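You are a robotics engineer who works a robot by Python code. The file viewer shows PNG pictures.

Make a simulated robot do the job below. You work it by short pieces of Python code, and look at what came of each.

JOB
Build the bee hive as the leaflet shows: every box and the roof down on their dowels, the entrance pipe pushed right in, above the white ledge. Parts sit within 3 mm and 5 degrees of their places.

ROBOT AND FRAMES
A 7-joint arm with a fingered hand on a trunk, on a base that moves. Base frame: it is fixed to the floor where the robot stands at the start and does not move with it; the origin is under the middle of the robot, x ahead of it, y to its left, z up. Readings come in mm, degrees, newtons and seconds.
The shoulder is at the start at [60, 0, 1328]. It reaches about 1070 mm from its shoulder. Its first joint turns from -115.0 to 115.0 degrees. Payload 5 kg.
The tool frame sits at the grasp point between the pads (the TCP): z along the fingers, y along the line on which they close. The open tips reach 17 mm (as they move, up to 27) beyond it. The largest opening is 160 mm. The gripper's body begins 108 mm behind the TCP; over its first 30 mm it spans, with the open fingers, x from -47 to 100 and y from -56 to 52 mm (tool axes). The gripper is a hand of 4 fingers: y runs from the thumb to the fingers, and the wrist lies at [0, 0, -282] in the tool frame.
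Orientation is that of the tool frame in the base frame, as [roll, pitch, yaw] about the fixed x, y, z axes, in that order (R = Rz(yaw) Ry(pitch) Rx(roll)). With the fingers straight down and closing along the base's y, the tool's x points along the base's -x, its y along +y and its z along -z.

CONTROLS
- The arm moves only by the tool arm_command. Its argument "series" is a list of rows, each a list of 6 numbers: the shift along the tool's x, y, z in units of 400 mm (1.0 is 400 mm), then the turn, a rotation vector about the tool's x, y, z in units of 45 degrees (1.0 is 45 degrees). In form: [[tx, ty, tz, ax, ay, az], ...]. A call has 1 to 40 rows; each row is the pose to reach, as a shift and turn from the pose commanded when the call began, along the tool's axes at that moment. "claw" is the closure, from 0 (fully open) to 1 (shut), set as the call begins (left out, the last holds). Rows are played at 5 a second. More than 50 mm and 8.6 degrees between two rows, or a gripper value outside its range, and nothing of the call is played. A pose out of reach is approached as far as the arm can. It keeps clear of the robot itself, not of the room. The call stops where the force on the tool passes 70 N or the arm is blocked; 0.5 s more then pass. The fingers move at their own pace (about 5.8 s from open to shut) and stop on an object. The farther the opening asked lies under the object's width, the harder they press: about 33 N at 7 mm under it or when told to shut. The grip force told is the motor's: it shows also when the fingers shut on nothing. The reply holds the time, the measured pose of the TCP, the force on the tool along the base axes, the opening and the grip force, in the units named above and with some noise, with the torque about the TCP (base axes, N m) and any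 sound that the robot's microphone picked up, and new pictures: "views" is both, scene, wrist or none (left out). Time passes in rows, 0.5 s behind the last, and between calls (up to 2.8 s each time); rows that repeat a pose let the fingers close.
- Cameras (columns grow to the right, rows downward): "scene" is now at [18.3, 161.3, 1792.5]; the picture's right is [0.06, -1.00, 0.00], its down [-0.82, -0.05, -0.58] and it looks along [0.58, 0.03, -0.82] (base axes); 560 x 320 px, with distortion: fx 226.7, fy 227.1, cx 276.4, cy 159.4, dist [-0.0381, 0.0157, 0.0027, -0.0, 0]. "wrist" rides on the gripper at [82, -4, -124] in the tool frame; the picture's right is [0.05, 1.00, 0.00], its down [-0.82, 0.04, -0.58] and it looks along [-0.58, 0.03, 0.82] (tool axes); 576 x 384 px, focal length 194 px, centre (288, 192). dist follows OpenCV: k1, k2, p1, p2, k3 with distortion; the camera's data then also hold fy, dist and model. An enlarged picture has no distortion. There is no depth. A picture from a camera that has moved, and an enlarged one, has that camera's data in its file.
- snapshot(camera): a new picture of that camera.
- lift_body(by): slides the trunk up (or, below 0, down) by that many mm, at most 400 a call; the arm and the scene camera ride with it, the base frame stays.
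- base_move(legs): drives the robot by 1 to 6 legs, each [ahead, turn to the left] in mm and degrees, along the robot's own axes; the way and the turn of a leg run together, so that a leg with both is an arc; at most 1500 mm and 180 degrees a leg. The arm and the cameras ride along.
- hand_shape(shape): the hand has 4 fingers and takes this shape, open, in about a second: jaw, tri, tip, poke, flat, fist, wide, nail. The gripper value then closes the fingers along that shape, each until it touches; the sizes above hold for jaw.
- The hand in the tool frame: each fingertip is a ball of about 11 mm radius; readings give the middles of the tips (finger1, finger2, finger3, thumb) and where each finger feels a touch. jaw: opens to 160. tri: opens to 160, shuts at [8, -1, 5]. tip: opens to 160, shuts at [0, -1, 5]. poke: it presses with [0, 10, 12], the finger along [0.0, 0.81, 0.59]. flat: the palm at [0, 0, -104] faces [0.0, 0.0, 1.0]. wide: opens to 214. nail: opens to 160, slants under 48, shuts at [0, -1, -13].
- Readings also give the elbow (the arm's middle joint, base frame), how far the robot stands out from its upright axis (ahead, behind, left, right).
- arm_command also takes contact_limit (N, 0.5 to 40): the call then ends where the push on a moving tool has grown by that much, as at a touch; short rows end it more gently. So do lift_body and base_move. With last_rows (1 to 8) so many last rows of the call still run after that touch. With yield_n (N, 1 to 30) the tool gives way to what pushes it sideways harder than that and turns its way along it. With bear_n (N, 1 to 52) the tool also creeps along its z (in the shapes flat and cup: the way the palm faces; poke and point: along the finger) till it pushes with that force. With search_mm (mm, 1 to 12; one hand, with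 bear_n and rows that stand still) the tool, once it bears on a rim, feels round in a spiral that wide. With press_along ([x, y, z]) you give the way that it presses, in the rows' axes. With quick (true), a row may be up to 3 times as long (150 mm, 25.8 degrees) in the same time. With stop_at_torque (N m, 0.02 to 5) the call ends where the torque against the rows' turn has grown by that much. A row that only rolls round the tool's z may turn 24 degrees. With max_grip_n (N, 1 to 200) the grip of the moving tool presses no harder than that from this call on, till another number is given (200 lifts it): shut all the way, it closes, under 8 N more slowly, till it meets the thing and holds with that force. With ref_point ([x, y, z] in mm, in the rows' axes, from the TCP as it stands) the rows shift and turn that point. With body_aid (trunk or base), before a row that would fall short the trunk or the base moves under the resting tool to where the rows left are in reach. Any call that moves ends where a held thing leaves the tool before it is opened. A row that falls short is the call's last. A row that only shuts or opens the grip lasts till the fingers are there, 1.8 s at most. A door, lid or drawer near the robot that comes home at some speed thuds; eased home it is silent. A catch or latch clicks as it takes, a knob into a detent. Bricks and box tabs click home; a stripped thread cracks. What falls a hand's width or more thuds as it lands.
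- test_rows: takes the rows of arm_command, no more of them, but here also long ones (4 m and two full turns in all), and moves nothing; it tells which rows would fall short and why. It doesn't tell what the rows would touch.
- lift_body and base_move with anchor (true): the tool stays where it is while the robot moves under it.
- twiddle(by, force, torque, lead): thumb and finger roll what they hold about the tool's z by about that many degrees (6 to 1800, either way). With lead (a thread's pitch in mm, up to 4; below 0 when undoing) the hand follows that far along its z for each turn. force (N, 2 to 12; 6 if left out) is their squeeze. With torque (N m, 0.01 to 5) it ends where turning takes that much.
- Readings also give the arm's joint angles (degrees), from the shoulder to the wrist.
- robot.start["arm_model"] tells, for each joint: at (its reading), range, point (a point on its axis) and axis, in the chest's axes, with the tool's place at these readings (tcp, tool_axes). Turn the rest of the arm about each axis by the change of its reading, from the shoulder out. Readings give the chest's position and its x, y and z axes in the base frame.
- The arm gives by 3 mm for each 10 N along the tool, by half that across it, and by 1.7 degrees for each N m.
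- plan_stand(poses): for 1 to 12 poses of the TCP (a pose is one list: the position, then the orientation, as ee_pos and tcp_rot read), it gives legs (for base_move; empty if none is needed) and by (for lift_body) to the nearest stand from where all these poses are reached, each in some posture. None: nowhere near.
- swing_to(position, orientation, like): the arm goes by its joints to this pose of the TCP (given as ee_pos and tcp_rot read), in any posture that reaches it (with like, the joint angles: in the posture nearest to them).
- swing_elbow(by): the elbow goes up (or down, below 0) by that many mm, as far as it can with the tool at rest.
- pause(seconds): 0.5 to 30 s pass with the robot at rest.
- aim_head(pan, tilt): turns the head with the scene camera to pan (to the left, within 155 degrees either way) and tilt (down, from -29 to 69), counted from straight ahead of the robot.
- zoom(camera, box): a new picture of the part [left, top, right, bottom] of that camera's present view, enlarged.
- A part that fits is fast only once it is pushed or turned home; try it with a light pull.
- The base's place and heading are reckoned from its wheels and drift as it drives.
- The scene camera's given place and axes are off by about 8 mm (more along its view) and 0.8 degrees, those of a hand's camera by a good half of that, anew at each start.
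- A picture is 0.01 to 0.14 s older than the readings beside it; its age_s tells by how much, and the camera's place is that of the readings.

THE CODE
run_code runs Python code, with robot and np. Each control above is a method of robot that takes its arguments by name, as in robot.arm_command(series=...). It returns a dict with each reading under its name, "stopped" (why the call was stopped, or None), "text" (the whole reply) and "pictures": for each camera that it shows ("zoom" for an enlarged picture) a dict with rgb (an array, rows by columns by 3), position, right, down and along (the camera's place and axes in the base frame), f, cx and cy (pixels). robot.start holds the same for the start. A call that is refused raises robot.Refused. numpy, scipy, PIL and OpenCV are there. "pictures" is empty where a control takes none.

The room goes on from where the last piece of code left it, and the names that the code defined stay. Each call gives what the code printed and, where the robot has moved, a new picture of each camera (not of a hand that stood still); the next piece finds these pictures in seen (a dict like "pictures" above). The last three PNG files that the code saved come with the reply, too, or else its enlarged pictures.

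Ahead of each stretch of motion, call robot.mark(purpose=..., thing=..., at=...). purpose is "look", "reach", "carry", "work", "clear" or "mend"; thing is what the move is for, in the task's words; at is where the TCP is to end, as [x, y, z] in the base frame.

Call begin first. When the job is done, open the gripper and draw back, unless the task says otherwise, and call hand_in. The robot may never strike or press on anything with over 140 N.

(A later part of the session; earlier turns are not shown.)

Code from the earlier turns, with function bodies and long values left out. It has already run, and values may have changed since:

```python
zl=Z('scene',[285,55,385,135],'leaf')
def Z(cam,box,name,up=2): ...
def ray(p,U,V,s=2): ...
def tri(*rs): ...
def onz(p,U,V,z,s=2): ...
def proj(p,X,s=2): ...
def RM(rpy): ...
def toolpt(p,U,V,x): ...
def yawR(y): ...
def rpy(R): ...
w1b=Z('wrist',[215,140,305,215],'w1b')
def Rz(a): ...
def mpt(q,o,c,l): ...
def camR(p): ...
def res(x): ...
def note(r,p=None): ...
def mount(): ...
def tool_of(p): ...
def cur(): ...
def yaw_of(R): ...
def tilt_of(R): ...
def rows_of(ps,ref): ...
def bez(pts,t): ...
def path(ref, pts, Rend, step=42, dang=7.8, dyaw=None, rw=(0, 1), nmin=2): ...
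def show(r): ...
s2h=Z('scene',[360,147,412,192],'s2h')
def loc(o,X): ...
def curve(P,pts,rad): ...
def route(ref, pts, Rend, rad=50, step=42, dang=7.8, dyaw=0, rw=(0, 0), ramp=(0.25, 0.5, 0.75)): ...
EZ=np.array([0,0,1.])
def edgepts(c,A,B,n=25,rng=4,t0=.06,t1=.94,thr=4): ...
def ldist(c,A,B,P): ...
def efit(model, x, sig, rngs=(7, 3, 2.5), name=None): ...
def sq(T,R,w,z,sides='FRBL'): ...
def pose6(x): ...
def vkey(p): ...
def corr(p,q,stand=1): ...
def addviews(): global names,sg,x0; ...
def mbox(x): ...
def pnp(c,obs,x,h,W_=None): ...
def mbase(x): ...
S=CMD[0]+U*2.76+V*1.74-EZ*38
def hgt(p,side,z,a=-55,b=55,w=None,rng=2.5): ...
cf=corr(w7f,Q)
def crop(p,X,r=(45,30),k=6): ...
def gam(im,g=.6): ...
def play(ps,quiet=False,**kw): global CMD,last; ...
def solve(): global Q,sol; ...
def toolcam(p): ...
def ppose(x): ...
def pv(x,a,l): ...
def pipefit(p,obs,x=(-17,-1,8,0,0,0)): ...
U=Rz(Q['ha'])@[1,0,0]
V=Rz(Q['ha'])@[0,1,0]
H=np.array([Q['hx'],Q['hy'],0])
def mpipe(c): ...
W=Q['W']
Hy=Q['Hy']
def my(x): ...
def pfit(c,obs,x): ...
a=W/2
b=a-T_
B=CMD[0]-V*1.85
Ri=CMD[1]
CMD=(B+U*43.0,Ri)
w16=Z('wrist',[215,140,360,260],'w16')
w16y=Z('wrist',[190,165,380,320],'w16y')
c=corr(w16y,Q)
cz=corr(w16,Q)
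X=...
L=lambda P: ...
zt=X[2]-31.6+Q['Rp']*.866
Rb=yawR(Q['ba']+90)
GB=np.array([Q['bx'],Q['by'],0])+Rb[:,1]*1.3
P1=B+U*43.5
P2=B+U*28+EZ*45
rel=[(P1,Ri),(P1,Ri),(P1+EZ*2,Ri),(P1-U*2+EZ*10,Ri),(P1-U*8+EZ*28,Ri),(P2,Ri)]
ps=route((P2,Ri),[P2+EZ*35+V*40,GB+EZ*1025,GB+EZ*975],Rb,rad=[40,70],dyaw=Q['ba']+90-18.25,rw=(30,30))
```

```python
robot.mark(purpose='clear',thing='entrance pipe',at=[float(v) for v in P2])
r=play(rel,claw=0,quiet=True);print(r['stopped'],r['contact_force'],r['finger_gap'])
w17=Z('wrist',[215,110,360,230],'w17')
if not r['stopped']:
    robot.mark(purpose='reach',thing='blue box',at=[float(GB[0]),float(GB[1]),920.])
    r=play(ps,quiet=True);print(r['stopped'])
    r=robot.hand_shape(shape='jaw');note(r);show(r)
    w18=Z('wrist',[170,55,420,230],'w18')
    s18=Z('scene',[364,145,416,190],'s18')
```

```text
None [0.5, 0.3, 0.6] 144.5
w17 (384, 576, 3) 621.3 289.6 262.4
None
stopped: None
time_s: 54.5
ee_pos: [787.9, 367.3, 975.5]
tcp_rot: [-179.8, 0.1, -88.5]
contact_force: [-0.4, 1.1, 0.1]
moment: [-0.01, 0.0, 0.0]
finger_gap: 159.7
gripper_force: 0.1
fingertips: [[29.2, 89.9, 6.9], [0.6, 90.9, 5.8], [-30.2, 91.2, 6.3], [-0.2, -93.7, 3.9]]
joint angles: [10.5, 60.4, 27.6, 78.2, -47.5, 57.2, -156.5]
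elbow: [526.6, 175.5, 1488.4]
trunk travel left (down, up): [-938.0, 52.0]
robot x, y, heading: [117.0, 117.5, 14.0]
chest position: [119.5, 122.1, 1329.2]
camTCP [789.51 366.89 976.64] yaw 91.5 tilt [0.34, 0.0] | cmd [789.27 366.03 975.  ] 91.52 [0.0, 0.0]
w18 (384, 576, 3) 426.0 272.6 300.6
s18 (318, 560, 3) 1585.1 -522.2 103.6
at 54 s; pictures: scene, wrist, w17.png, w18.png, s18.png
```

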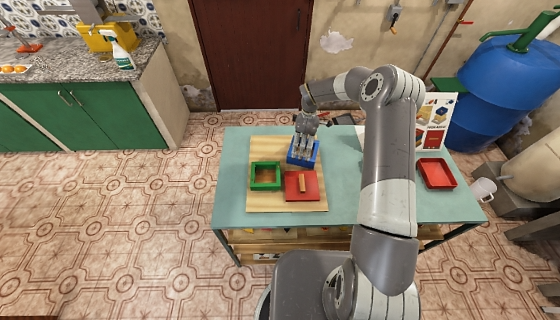

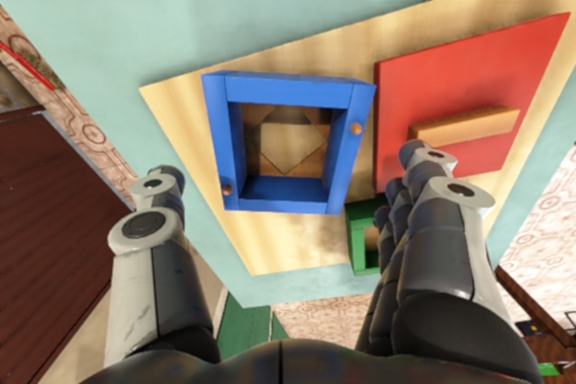

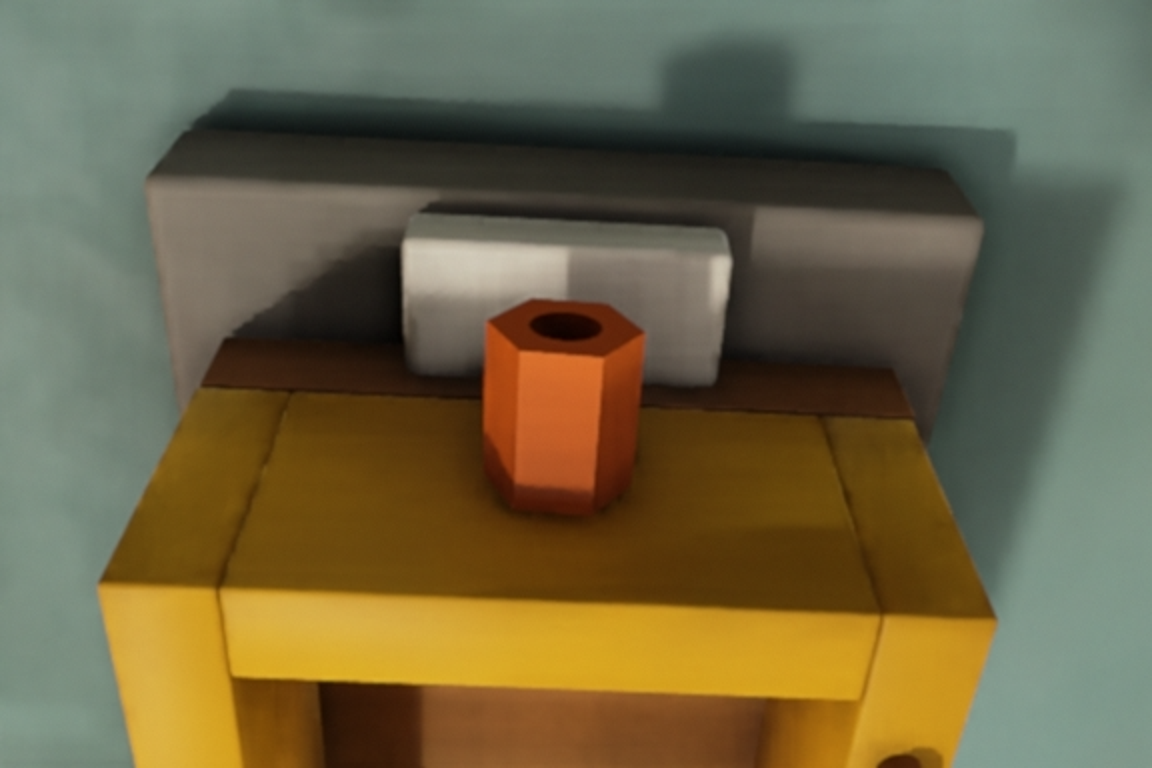

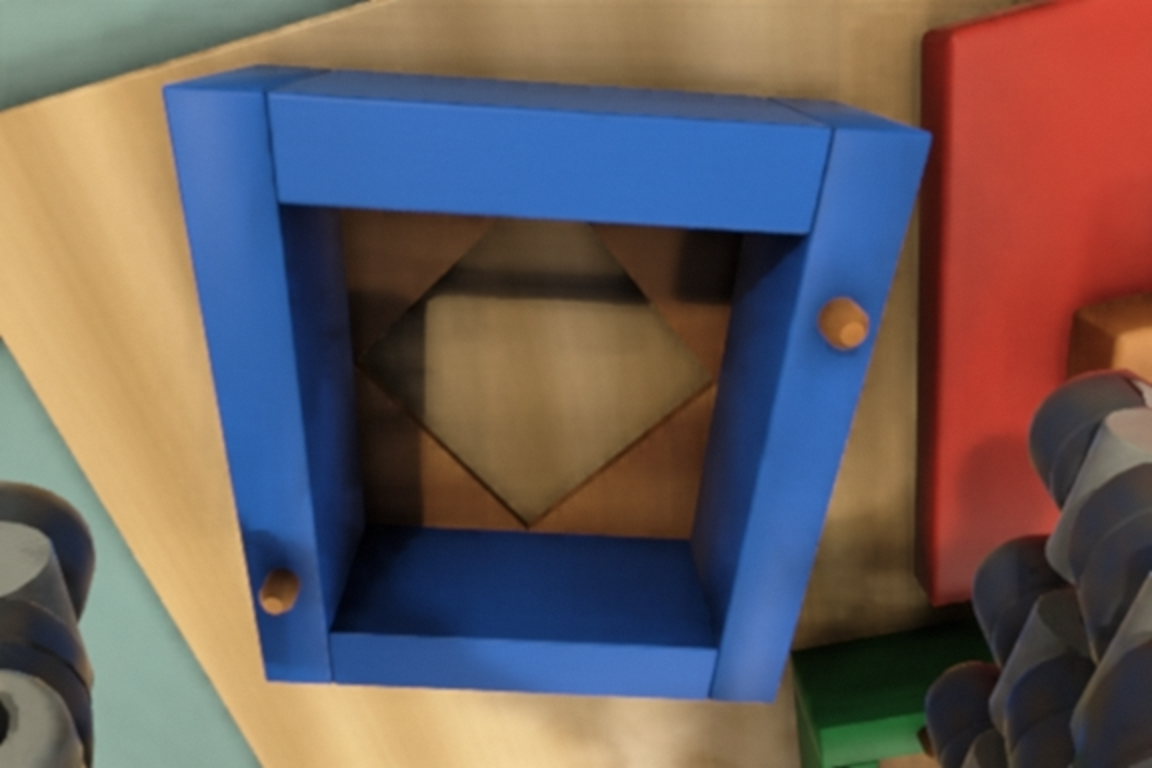

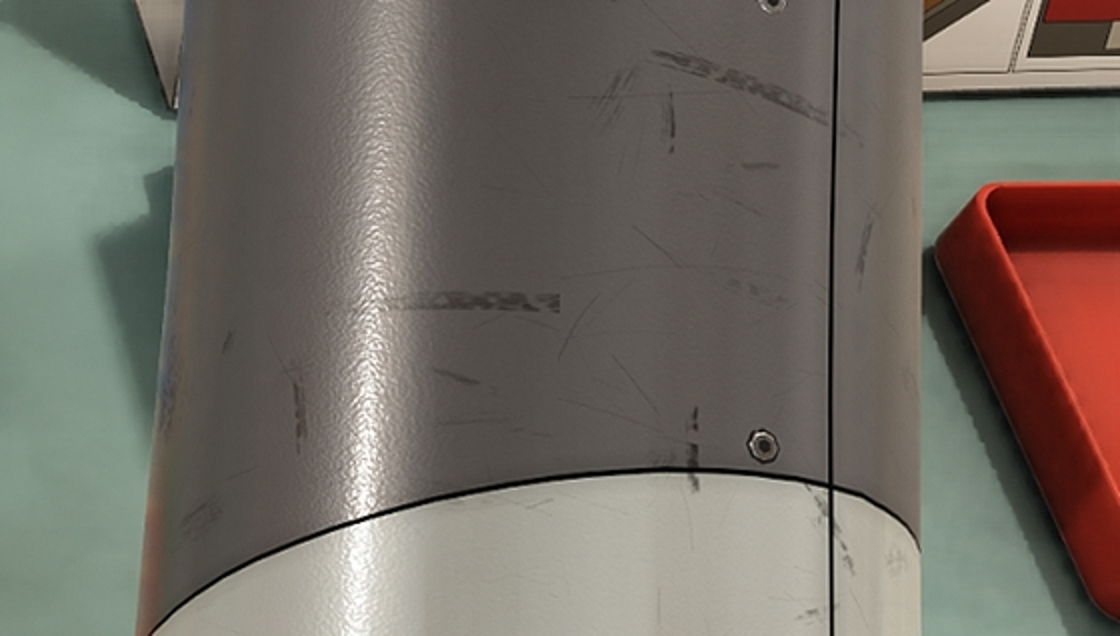

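```python
c=corr(w18,Q)
xi=pnp(c,[('FR','t',164,87),('FL','t',932,132),('BL','t',775,702),('BR','t',267,680),('FR','i',278,202),('FL','i',809,235),('BL','i',718,648),('BR','i',329,631),('FR','b',257,65),('FL','b',830,99)],[790,366,871,91,0,0],Q['Hb'])
print(Q['bx'],Q['by'],Q['zb'],Q['ba']+90)
if np.linalg.norm(xi[:2]-[Q['bx'],Q['by']])<2.5:
    G=GB+EZ*920
    r=play(path(CMD,[G],Rb,step=22),quiet=True);print(r['stopped'],r['contact_force'],r['ee_pos'])
    if not r['stopped'] and np.linalg.norm(r['contact_force'])<4:
        r=play([CMD],claw=0.25)
        w19=Z('wrist',[130,30,450,268],'w19')
```

```text
pnp [791.55 366.34 871.86  91.54  -0.44  -0.16] 6.0
790.5650893520962 366.061706893652 870.7478998657517 91.52440514018176
None [0.5, -0.5, 0.4] [787.9, 366.4, 921.5]
stopped: None
time_s: 57.3
ee_pos: [788.1, 365.5, 921.0]
tcp_rot: [-180.0, 0.2, -88.4]
contact_force: [1.9, 0.4, 0.1]
mean force: [0.15, 0.23, -0.05]
moment: [0.06, 0.08, -0.02]
finger_gap: 130.5
gripper_force: 33.0
fingertips: [[29.6, 73.5, 6.5], [0.1, 74.2, 5.9], [-30.3, 73.7, 7.2], [-0.1, -78.7, 5.4]]
touch: [[30.2, 66.9, 6.5], [0.3, 65.6, 6.0], [-29.7, 66.3, 6.9], [-0.2, -69.9, -1.9]]
joint angles: [9.4, 66.0, 26.1, 75.8, -48.1, 53.4, -154.8]
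elbow: [544.4, 181.5, 1457.4]
joints allow a turn about the tool's z of: [360.0, -20.0]
trunk travel left (down, up): [-938.0, 52.0]
robot x, y, heading: [117.1, 117.5, 14.0]
chest position: [119.7, 122.1, 1329.2]
camTCP [787.93 366.91 921.8 ] yaw 91.62 tilt [0.02, 0.02] | cmd [789.27 366.03 920.  ] 91.52 [0.0, 0.0]
w19 (384, 576, 3) 313.3 284.8 261.4
at 57 s; pictures: scene, wrist, w19.png
```

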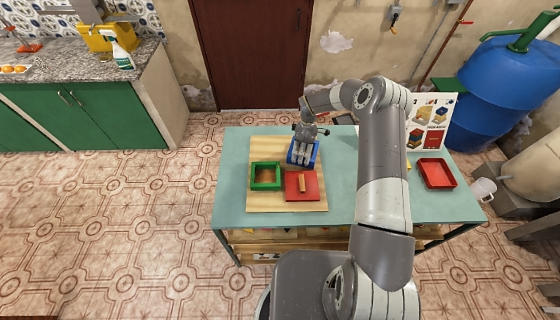

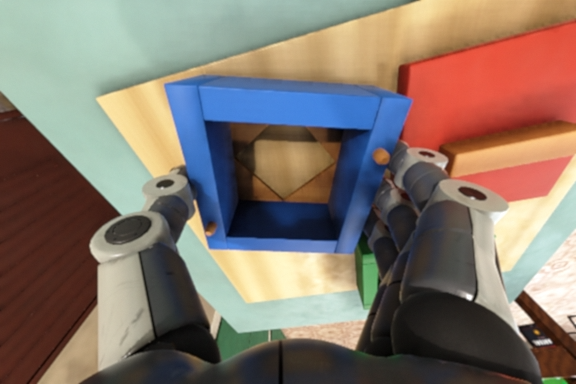

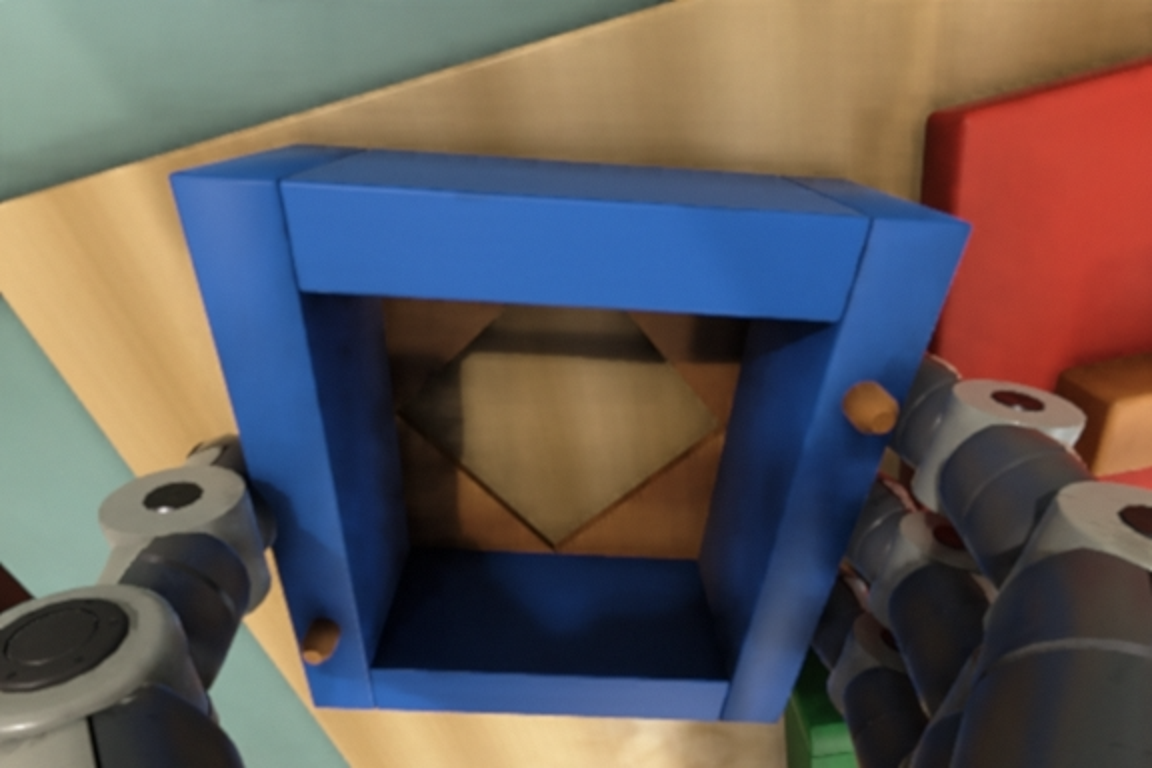

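```python
S2=np.array([S[0],S[1],0])-U*.5+V*1.5
robot.mark(purpose='carry',thing='blue box',at=[float(S2[0]),float(S2[1]),1020.])
ps=route(CMD,[CMD[0]+EZ*110,S2+V*180+EZ*1070,S2+EZ*1070,S2+EZ*1042],yawR(18.3),rad=[70,80,35],dyaw=18.3-(Q['ba']+90),rw=(60,110))
t=robot.test_rows(series=rows_of(ps,CMD))['text'];print(len(ps),t)
if t.startswith('every'):
    r=play(ps)
    w20=Z('wrist',[130,30,450,268],'w20')
    w20f=Z('wrist',[180,25,410,110],'w20f')
    s20=Z('scene',[360,125,425,192],'s20')
```

```text
17 every row is in reach
fingertips at the last pose, as now bent (base frame): [[781.0, 32.0, 1036.0], [809.0, 41.0, 1037.0], [838.0, 51.0, 1036.0], [858.0, -104.0, 1038.0]]
stopped: None
time_s: 61.2
ee_pos: [832.3, -29.4, 1041.4]
tcp_rot: [-179.7, 0.0, -161.4]
contact_force: [-0.3, 0.3, -2.5]
moment: [-0.01, 0.0, -0.03]
finger_gap: 130.4
gripper_force: 33.0
fingertips: [[29.6, 73.5, 6.5], [0.1, 74.2, 5.9], [-30.3, 73.7, 7.2], [-0.1, -78.7, 5.4]]
touch: [[29.9, 66.4, 6.9], [0.0, 66.1, 6.7], [-29.9, 65.9, 6.5], [0.0, -70.3, -2.1]]
joint angles: [36.6, 54.4, 14.3, 73.1, -31.9, 63.5, -131.1]
elbow: [491.8, 15.5, 1520.5]
joints allow a turn about the tool's z of: [360.0, -50.0]
trunk travel left (down, up): [-938.0, 52.0]
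robot x, y, heading: [117.0, 117.5, 14.0]
chest position: [119.6, 122.0, 1329.2]
camTCP [ 831.35  -29.78 1043.14] yaw 18.54 tilt [-0.05, -0.33] | cmd [ 833.36  -30.26 1042.  ] 18.3 [0.0, 0.0]
w20 (384, 576, 3) 313.3 284.8 261.4
w20f (384, 576, 3) 486.2 270.5 480.8
s20 (318, 560, 3) 1062.6 -270.6 164.6
at 61 s; pictures: scene, wrist, w20.png, w20f.png, s20.png
```

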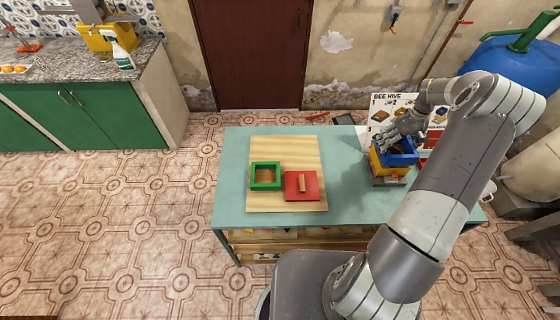

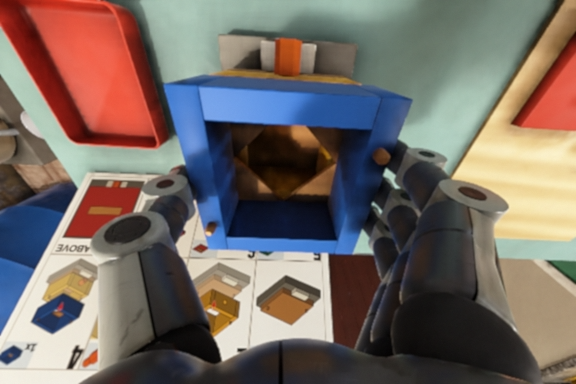

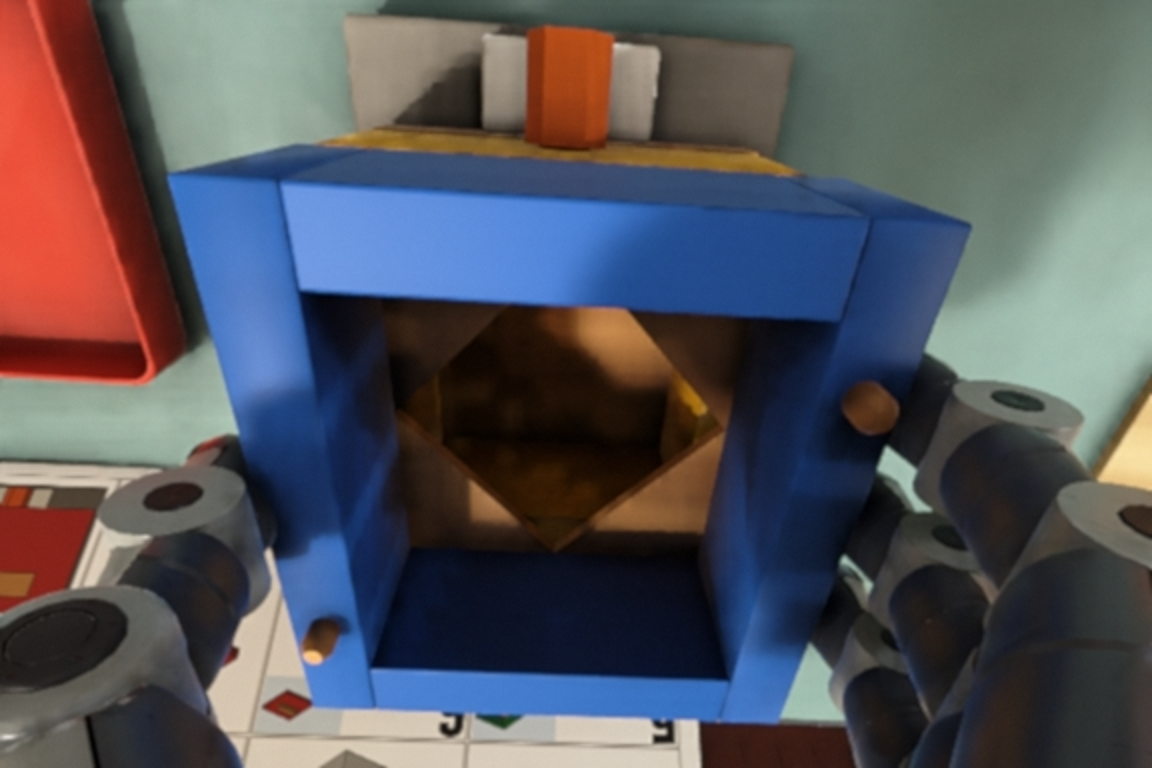

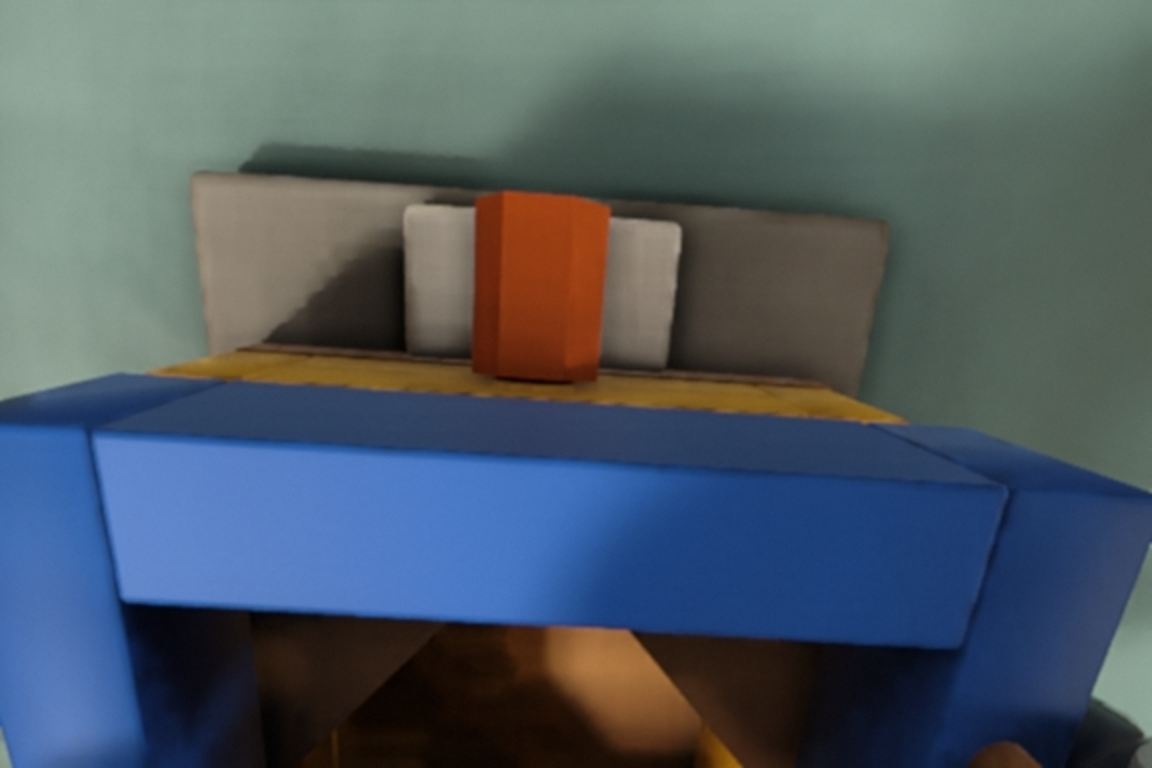

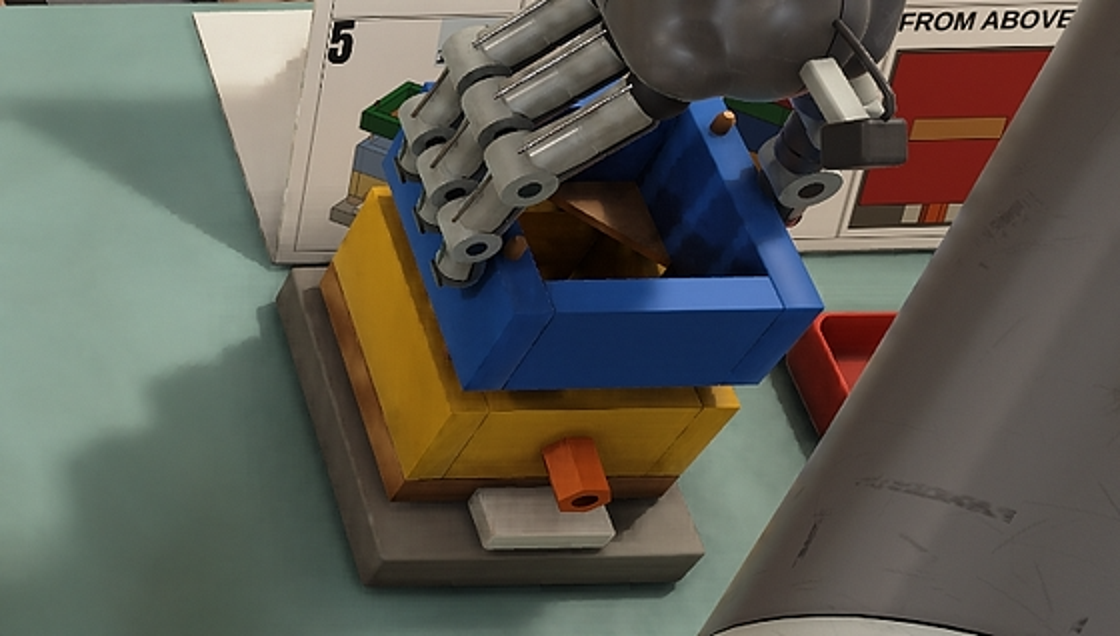

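```python
def mbase2(x):
    T=np.array([x[0],x[1],0]);R=Rz(x[2]);z=x[3];P=lambda u,v,w:T+R@np.array([u,v,w])
    zs=z-Q['Hh'];zl=z-6
    return [(cf,P(-98.96,-72,zs),P(-98.96,-22,zs)),(cf,P(-98.96,22,zs),P(-98.96,72,zs)),(cf,P(-96,78.23,zs),P(-70,78.23,zs)),(cf,P(-96,-78.23,zs),P(-70,-78.23,zs)),
     (cf,P(-95.23,-27,zl),P(-95.23,-17,zl)),(cf,P(-95.23,17,zl),P(-95.23,27,zl)),(cf,P(-93,29.78,zl),P(-71,29.78,zl)),(cf,P(-93,-29.78,zl),P(-71,-29.78,zl))]
c=corr(w20,Q);cf=corr(w20f,Q)
xi=pnp(c,[('FR','t',168,174),('FL','t',971,225),('BL','t',779,724),('BR','t',313,706),('FR','i',300,291),('FL','i',840,322),('BL','i',729,681),('BR','i',369,667),('FR','b',295,144),('FL','b',845,178)],[832,-35,990,18,0,0],Q['Hb'])
xb=efit(lambda x:mbox(x)[:8]+mbox(x)[11:],list(xi)+[17.62,58.4],[10,10,10,3,3,3,.1,.1],rngs=(2.5,2));print('box',xb)
xh2=efit(mbase2,[H[0],H[1],18.25,911.4],[5,5,2,5],rngs=(7,3,2.5),name='fh');print(xh2)
L=lambda P:Rz(-xh2[2])@(P-np.r_[xh2[:2],xh2[3]])
print('box rel base',L(xb[:3]),xb[3]-xh2[2],L(xi[:3]),xi[3]-xh2[2])
print('yellow bottom corners',L(onz(cf,236,349,xh2[3])),L(onz(cf,828,388,xh2[3])))
w20p=Z('wrist',[240,25,336,89],'w20p')
```

```text
pnp [831.5  -31.44 993.25  18.39  -0.25   0.13] 2.0
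edges [(22, -0.09), (21, -0.08), (21, 0.1), (23, 0.02), (25, 0.09), (23, -0.01), (25, -0.05), (11, -0.19), (25, 0.01)]
box [831.2  -31.6  993.53  18.4   -0.28   0.44  17.49  58.4 ]
edges [(24, 0.11), (24, 0.16), (25, -0.05), (25, -0.18), (25, -0.04), (25, -0.09), (25, -0.12), (25, 0.14)]
[832.86 -33.54  18.44 913.16]
box rel base [-0.96  2.36 80.37] -0.03884486218724348 [-0.63  2.43 80.09] -0.050891595044006976
yellow bottom corners [-67.18 -66.94   0.  ] [-67.12  66.13   0.  ]
w20p (384, 576, 3) 1165.0 288.0 1002.0
at 61 s; pictures: fh0.png, w20p.png
```

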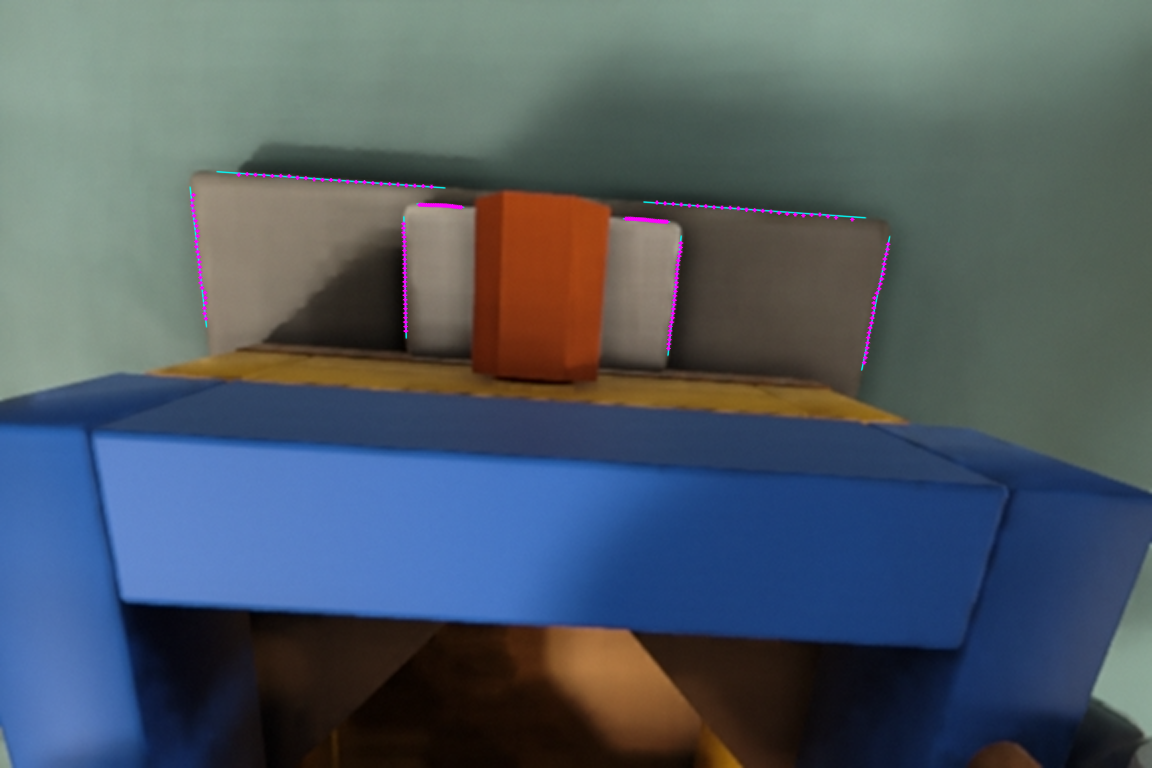

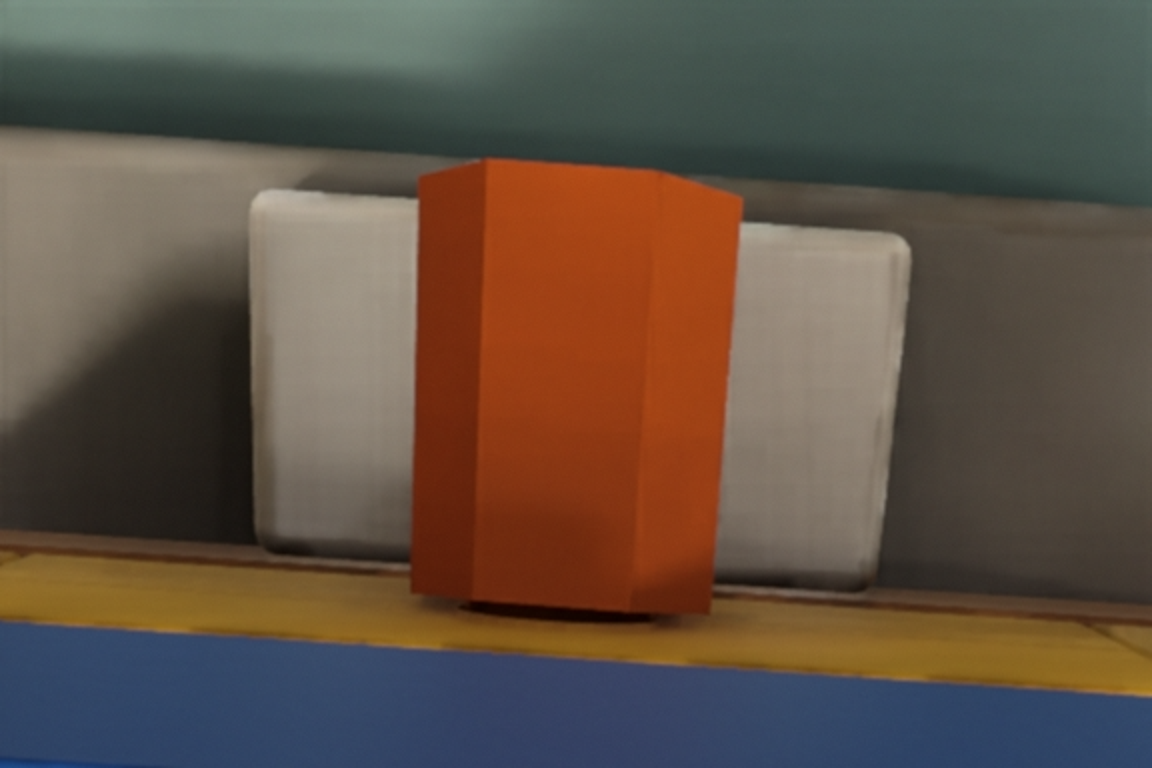

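```python
def midw(c,q1,q2,w,z):
    for _ in range(5):
        A,B_=onz(c,*q1,z),onz(c,*q2,z);d=c['position'][2]-z;z=c['position'][2]-d*w/np.linalg.norm(A-B_)
    return (A+B_)/2
ym=L(midw(cf,(147,374),(912,425),W,970));bm=L(midw(cf,(118,374),(968,429),W-.8,990));print(ym,bm)
dv=((-.59-2.4)+(ym[1]-bm[1]))/2+.3;du=.65+.8-.3;print(du,dv)
S2=CMD[0]+U*du+V*dv;S2[2]=1020.3;Rs=Rz(.0)@CMD[1]
r=play([(S2+EZ*z,Rs) for z in (17,13,10,7,4,1,-1,-3)],contact_limit=8)
w21=Z('wrist',[130,30,450,268],'w21')
w21f=Z('wrist',[180,25,410,110],'w21f')
s21=Z('scene',[360,130,425,192],'s21')
```

```text
[-66.29  -0.1   58.75] [-68.01   2.22  79.76]
1.1500000000000001 -2.3551733212764443
stopped: stopped in row 8: the force on the tool changed by as much as was asked; the commanded pose now lies on the row's line, as far along as the tool got
time_s: 63.5
ee_pos: [834.6, -32.0, 1022.5]
tcp_rot: [179.9, 0.0, -161.3]
contact_force: [-0.2, 0.6, -0.7]
moment: [-0.04, -0.01, 0.01]
finger_gap: 129.9
gripper_force: 32.5
fingertips: [[29.6, 73.5, 6.5], [0.1, 74.2, 5.9], [-30.3, 73.7, 7.2], [-0.1, -78.7, 5.4]]
touch: [[30.2, 66.2, 7.0], [-0.8, 66.0, 5.8], [-30.3, 65.4, 7.5], [-0.7, -69.7, -2.6]]
joint angles: [36.7, 56.7, 14.3, 71.8, -31.7, 62.5, -131.2]
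elbow: [500.7, 9.2, 1506.5]
joints allow a turn about the tool's z of: [360.0, -50.0]
trunk travel left (down, up): [-938.0, 52.0]
robot x, y, heading: [117.0, 117.5, 14.0]
chest position: [119.7, 121.9, 1329.1]
stopped in row 8: the force on the tool changed by as much as was asked; the commanded pose now lies on the row's line, as far along as the tool got
camTCP [ 834.73  -31.4  1023.79] yaw 18.47 tilt [-0.12, 0.17] | cmd [ 835.18  -32.13 1017.3 ] 18.3 [0.0, 0.0]
w21 (384, 576, 3) 313.3 284.8 261.4
w21f (384, 576, 3) 486.2 270.5 480.8
s21 (318, 560, 3) 1148.1 -314.9 152.3
at 63 s; pictures: scene, wrist, w21.png, w21f.png, s21.png
```

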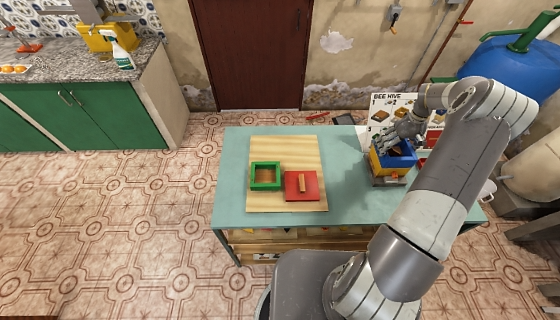

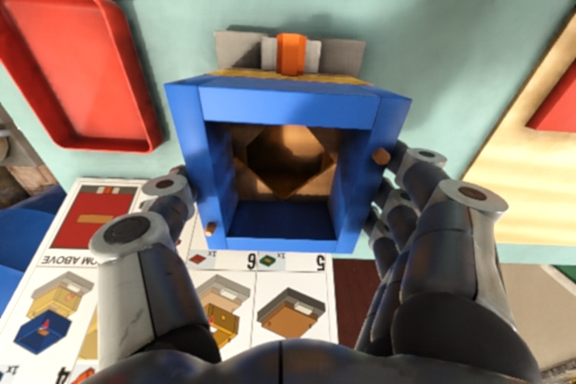

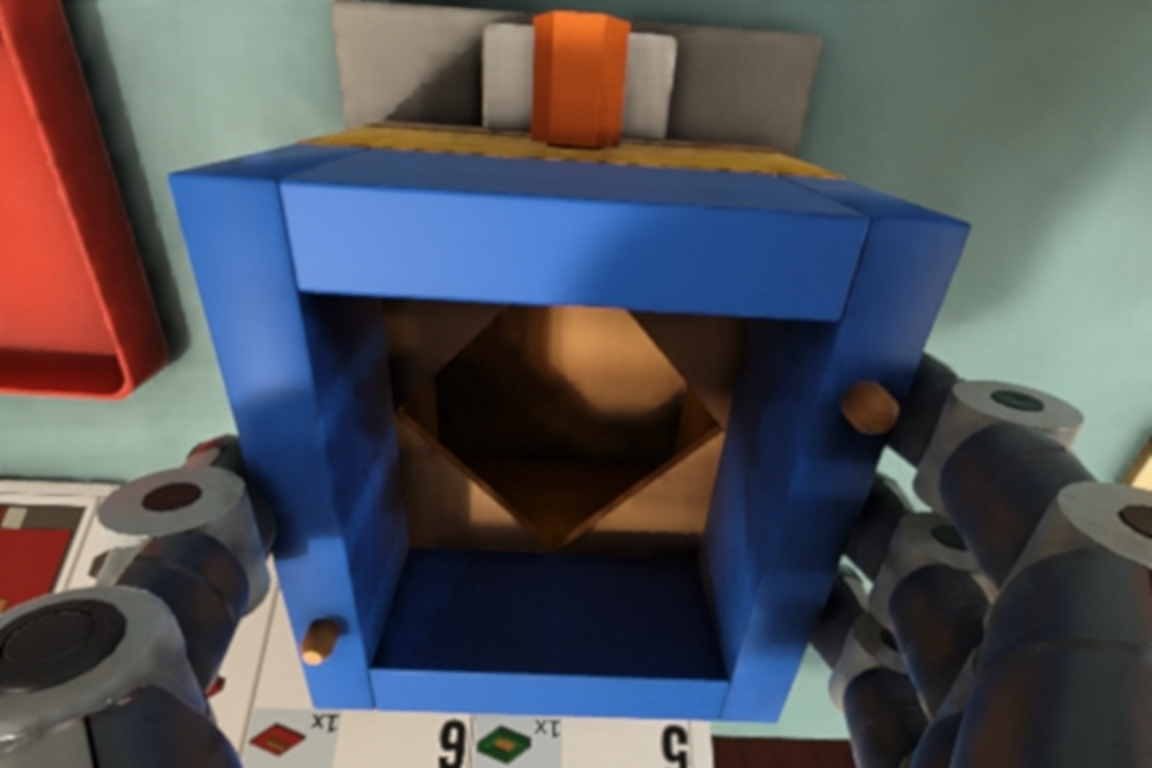

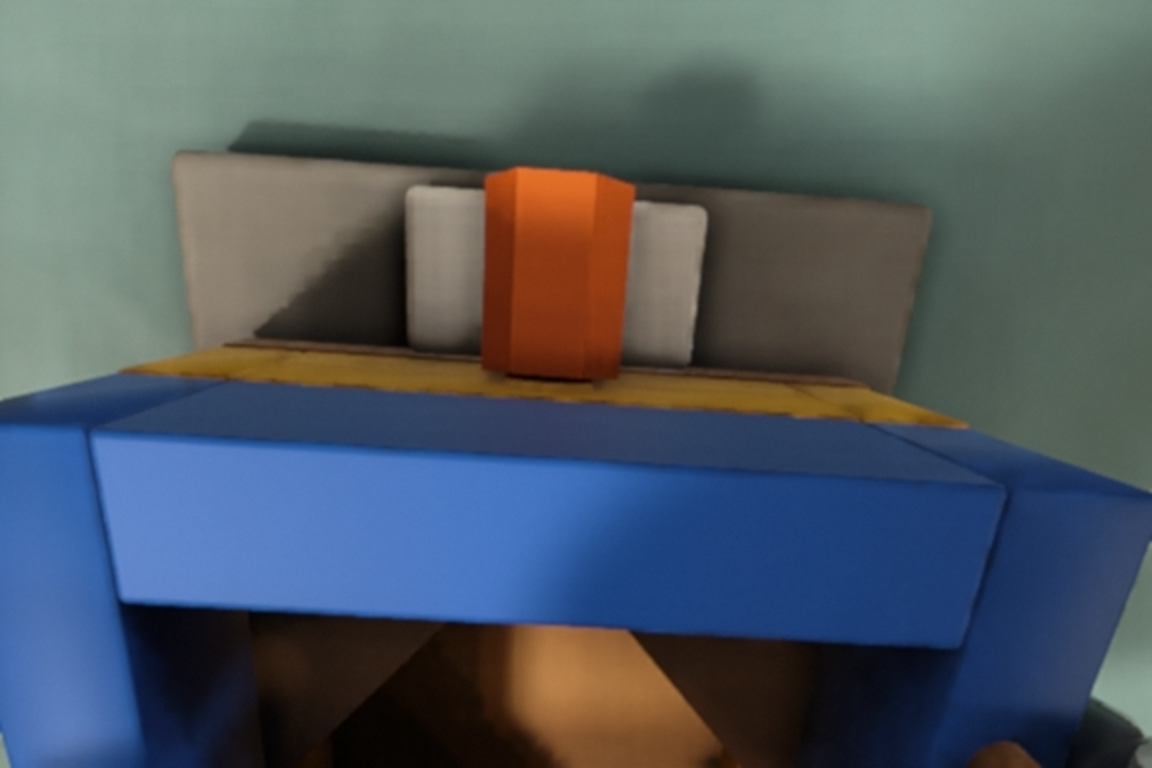

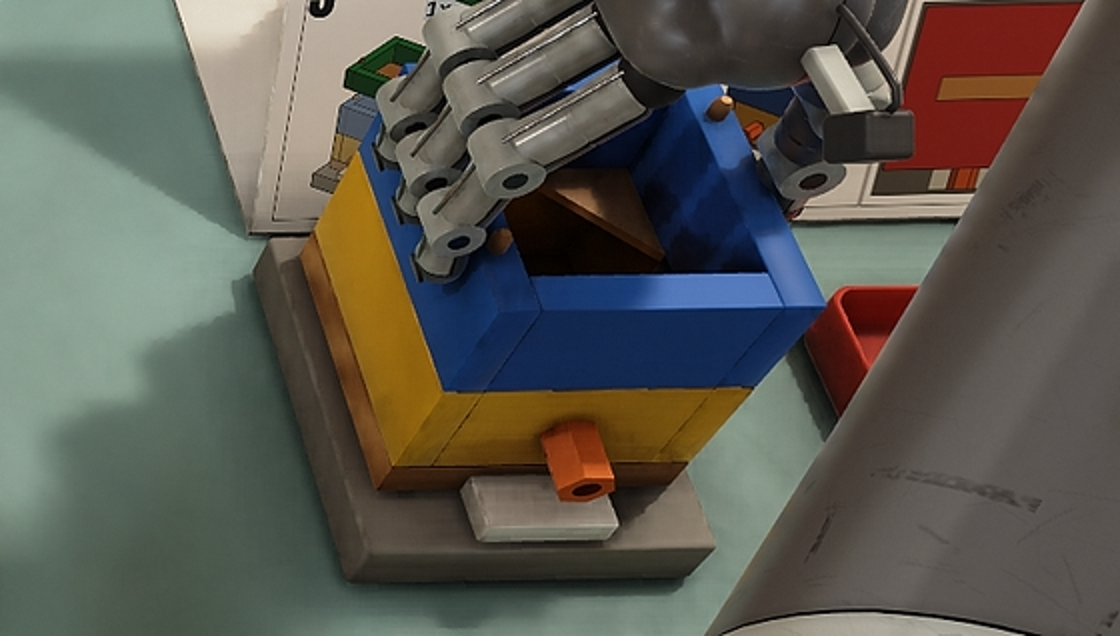

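```python
CMD=(np.array([S2[0],S2[1],1022.]),Rs)
C0=CMD[0]-U*.8+V*.6
robot.mark(purpose='work',thing='blue box',at=[float(v) for v in C0])
r=play([(C0,Rs),(C0-EZ*3,Rs),(C0-EZ*6.5,Rs)])
w22=Z('wrist',[130,30,450,268],'w22')
w22f=Z('wrist',[180,25,410,110],'w22f')
s22=Z('scene',[362,140,418,190],'s22')
c=corr(w22,Q);cf=corr(w22f,Q)
xi=pnp(c,[('FR','t',168,174),('FL','t',974,226),('BL','t',781,725),('BR','t',313,707),('FR','i',300,292),('FL','i',842,323),('BL','i',730,682),('BR','i',369,668)],[832,-35,970,18,0,0],Q['Hb'])
xb=efit(lambda x:mbox(x)[:8]+mbox(x)[11:],list(xi)+[17.62,58.4],[10,10,10,3,3,3,.1,.1],rngs=(4,2.5,2));print('box',xb)
xh2=efit(mbase2,[H[0],H[1],18.25,911.4],[5,5,2,5],rngs=(8,3,2.5));print(xh2)
print('box rel base',L(xb[:3]),xb[3]-xh2[2])
```

```text
stopped: None
time_s: 64.2
ee_pos: [834.1, -31.2, 1023.0]
tcp_rot: [179.9, 0.1, -161.4]
contact_force: [1.2, 1.4, 8.9]
moment: [0.03, 0.04, 0.05]
finger_gap: 129.9
gripper_force: 33.4
fingertips: [[29.6, 73.5, 6.5], [0.1, 74.2, 5.9], [-30.3, 73.7, 7.2], [-0.1, -78.7, 5.4]]
touch: [[29.8, 65.7, 7.6], [-0.7, 66.4, 6.2], [-30.3, 65.5, 7.7], [0.6, -69.3, -2.3]]
joint angles: [36.8, 56.7, 14.4, 72.0, -31.6, 62.1, -131.1]
elbow: [499.5, 9.9, 1513.1]
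joints allow a turn about the tool's z of: [360.0, -50.0]
trunk travel left (down, up): [-938.0, 52.0]
robot x, y, heading: [117.1, 117.5, 14.0]
chest position: [120.2, 121.0, 1328.5]
camTCP [ 833.66  -32.13 1022.59] yaw 18.49 tilt [0.04, 0.15] | cmd [ 834.24  -31.81 1015.5 ] 18.3 [0.0, 0.0]
w22 (384, 576, 3) 313.3 284.8 261.4
w22f (384, 576, 3) 486.2 270.5 480.8
s22 (318, 560, 3) 1426.6 -442.5 125.1
pnp [833.75 -33.01 973.2   18.31   0.38  -0.07] 2.5
edges [(21, -0.08), (22, -0.02), (25, 0.02), (22, 0.03), (25, -0.02), (22, 0.04), (25, -0.01), (11, -0.14), (25, -0.05)]
box [833.61 -33.66 973.3   18.3    0.06   0.27  17.48  58.4 ]
edges [(24, 0.12), (23, 0.06), (25, -0.01), (24, -0.29), (25, -0.16), (25, -0.04), (25, -0.0), (25, 0.25)]
[833.07 -33.55  18.31 912.43]
box rel base [ 0.48 -0.27 60.87] -0.011405000983469193
at 64 s; pictures: scene, wrist, w22.png, w22f.png, s22.png
```

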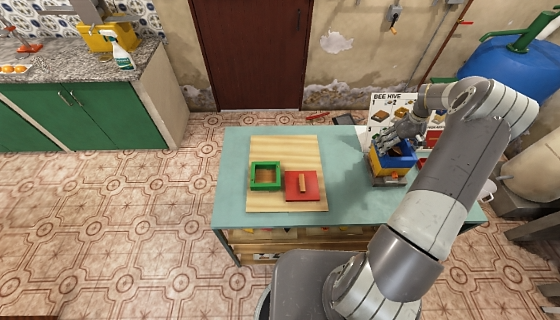

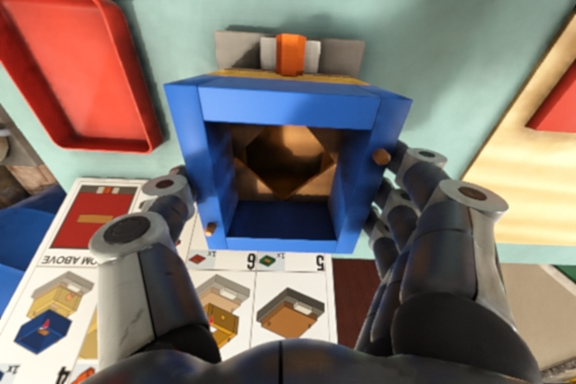

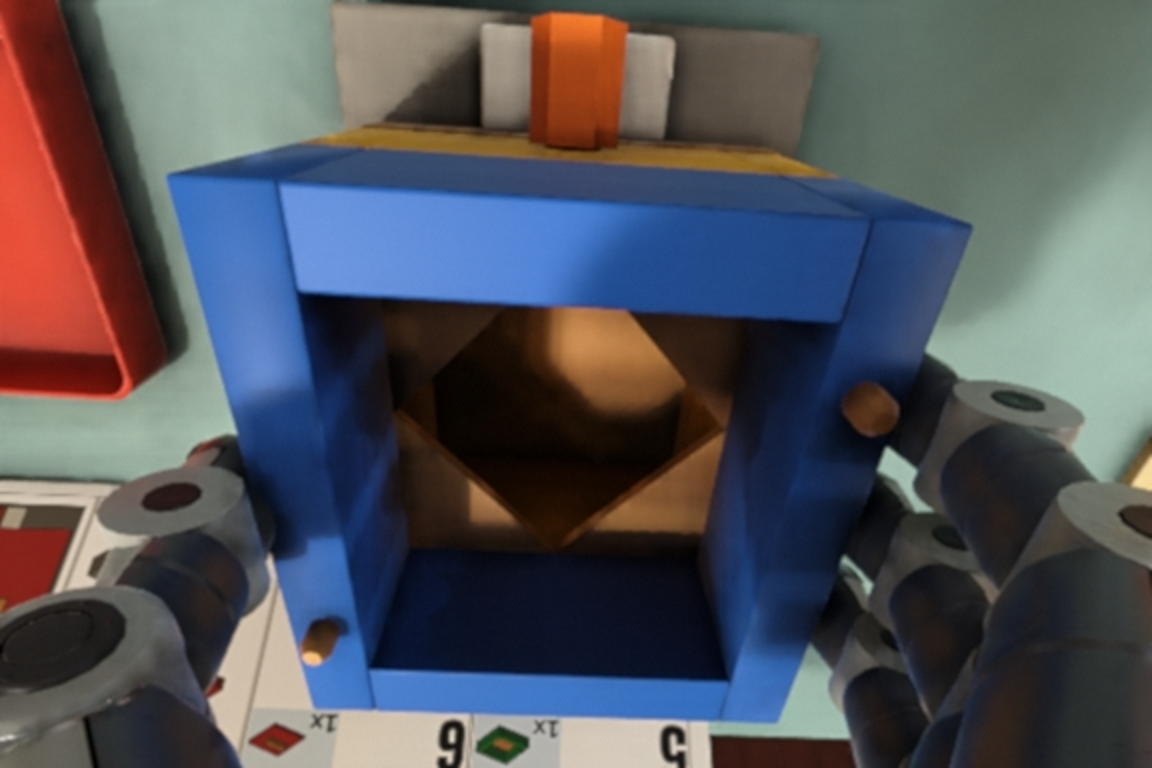

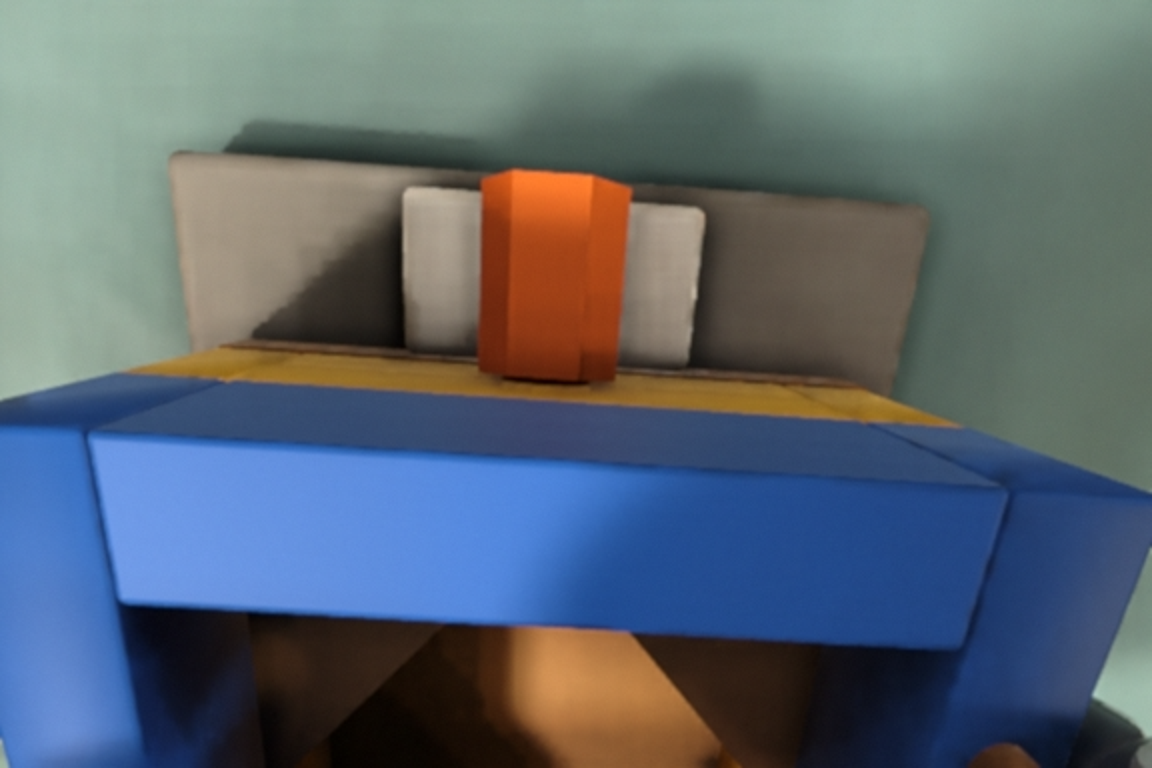

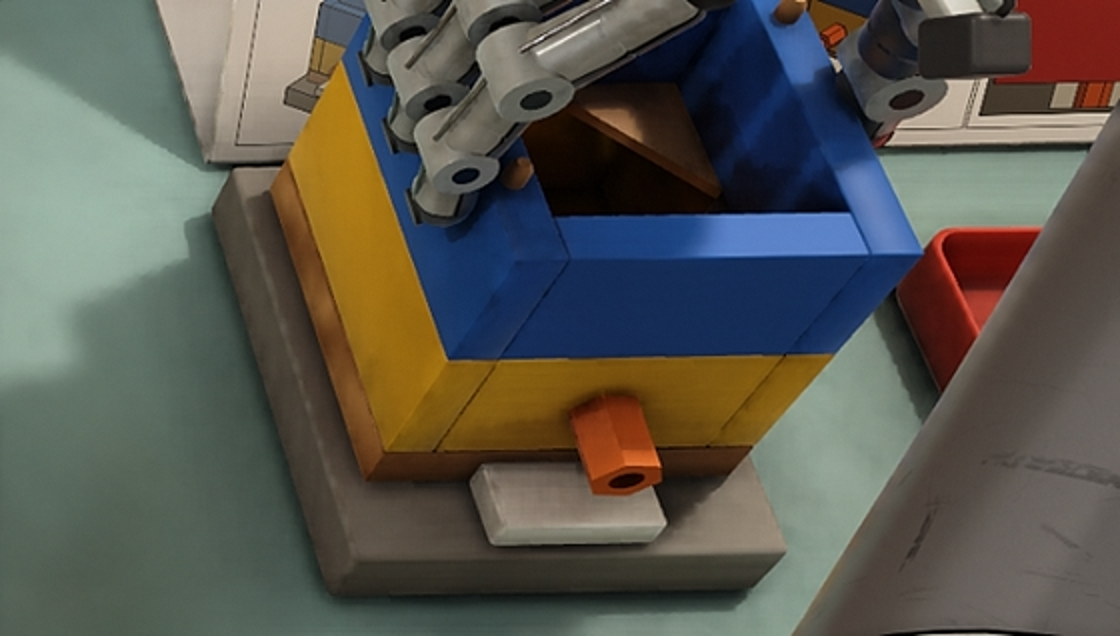

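```python
cw=corr(w1b,Q);cw.update(f=194.2,cx=288,cy=192)
x,e=tri(ray(corr(zl,Q,0),124,69,s=1),ray(cw,293.5,325,s=1));print('leaflet top left',loc('h',x),e)
x,e=tri(ray(corr(s2h,Q),228,80),ray(corr(w1b,Q),880,697));print('leaflet bottom left',loc('h',x),e)
Rg=yawR(Q['ga']-90);GG=np.array([Q['gx'],Q['gy'],0])+Rg[:,1]*1.5
rel=[(C0+EZ*z,Rs) for z in (-.5,0,1,9,27,45)]
ps=route(rel[-1],[C0+EZ*60+V*50,GG+EZ*1030,GG+EZ*950],Rg,rad=[30,80],dyaw=Q['ga']-90-18.3,rw=(60,35))
print(len(ps),robot.test_rows(series=rows_of(rel+ps+[(GG+EZ*900,Rg)],CMD))['text'])
```

```text
leaflet top left [ 250.02   79.03 1128.08] [0.573351999131093, 0.5733519991309395]
leaflet bottom left [101.8   74.95 865.39] [0.5551397819010437, 0.5551397819010148]
19 every row is in reach
fingertips at the last pose, as now bent (base frame): [[672.0, 555.0, 895.0], [681.0, 526.0, 896.0], [691.0, 498.0, 895.0], [536.0, 479.0, 897.0]]
at 64 s; pictures: scene, wrist
```

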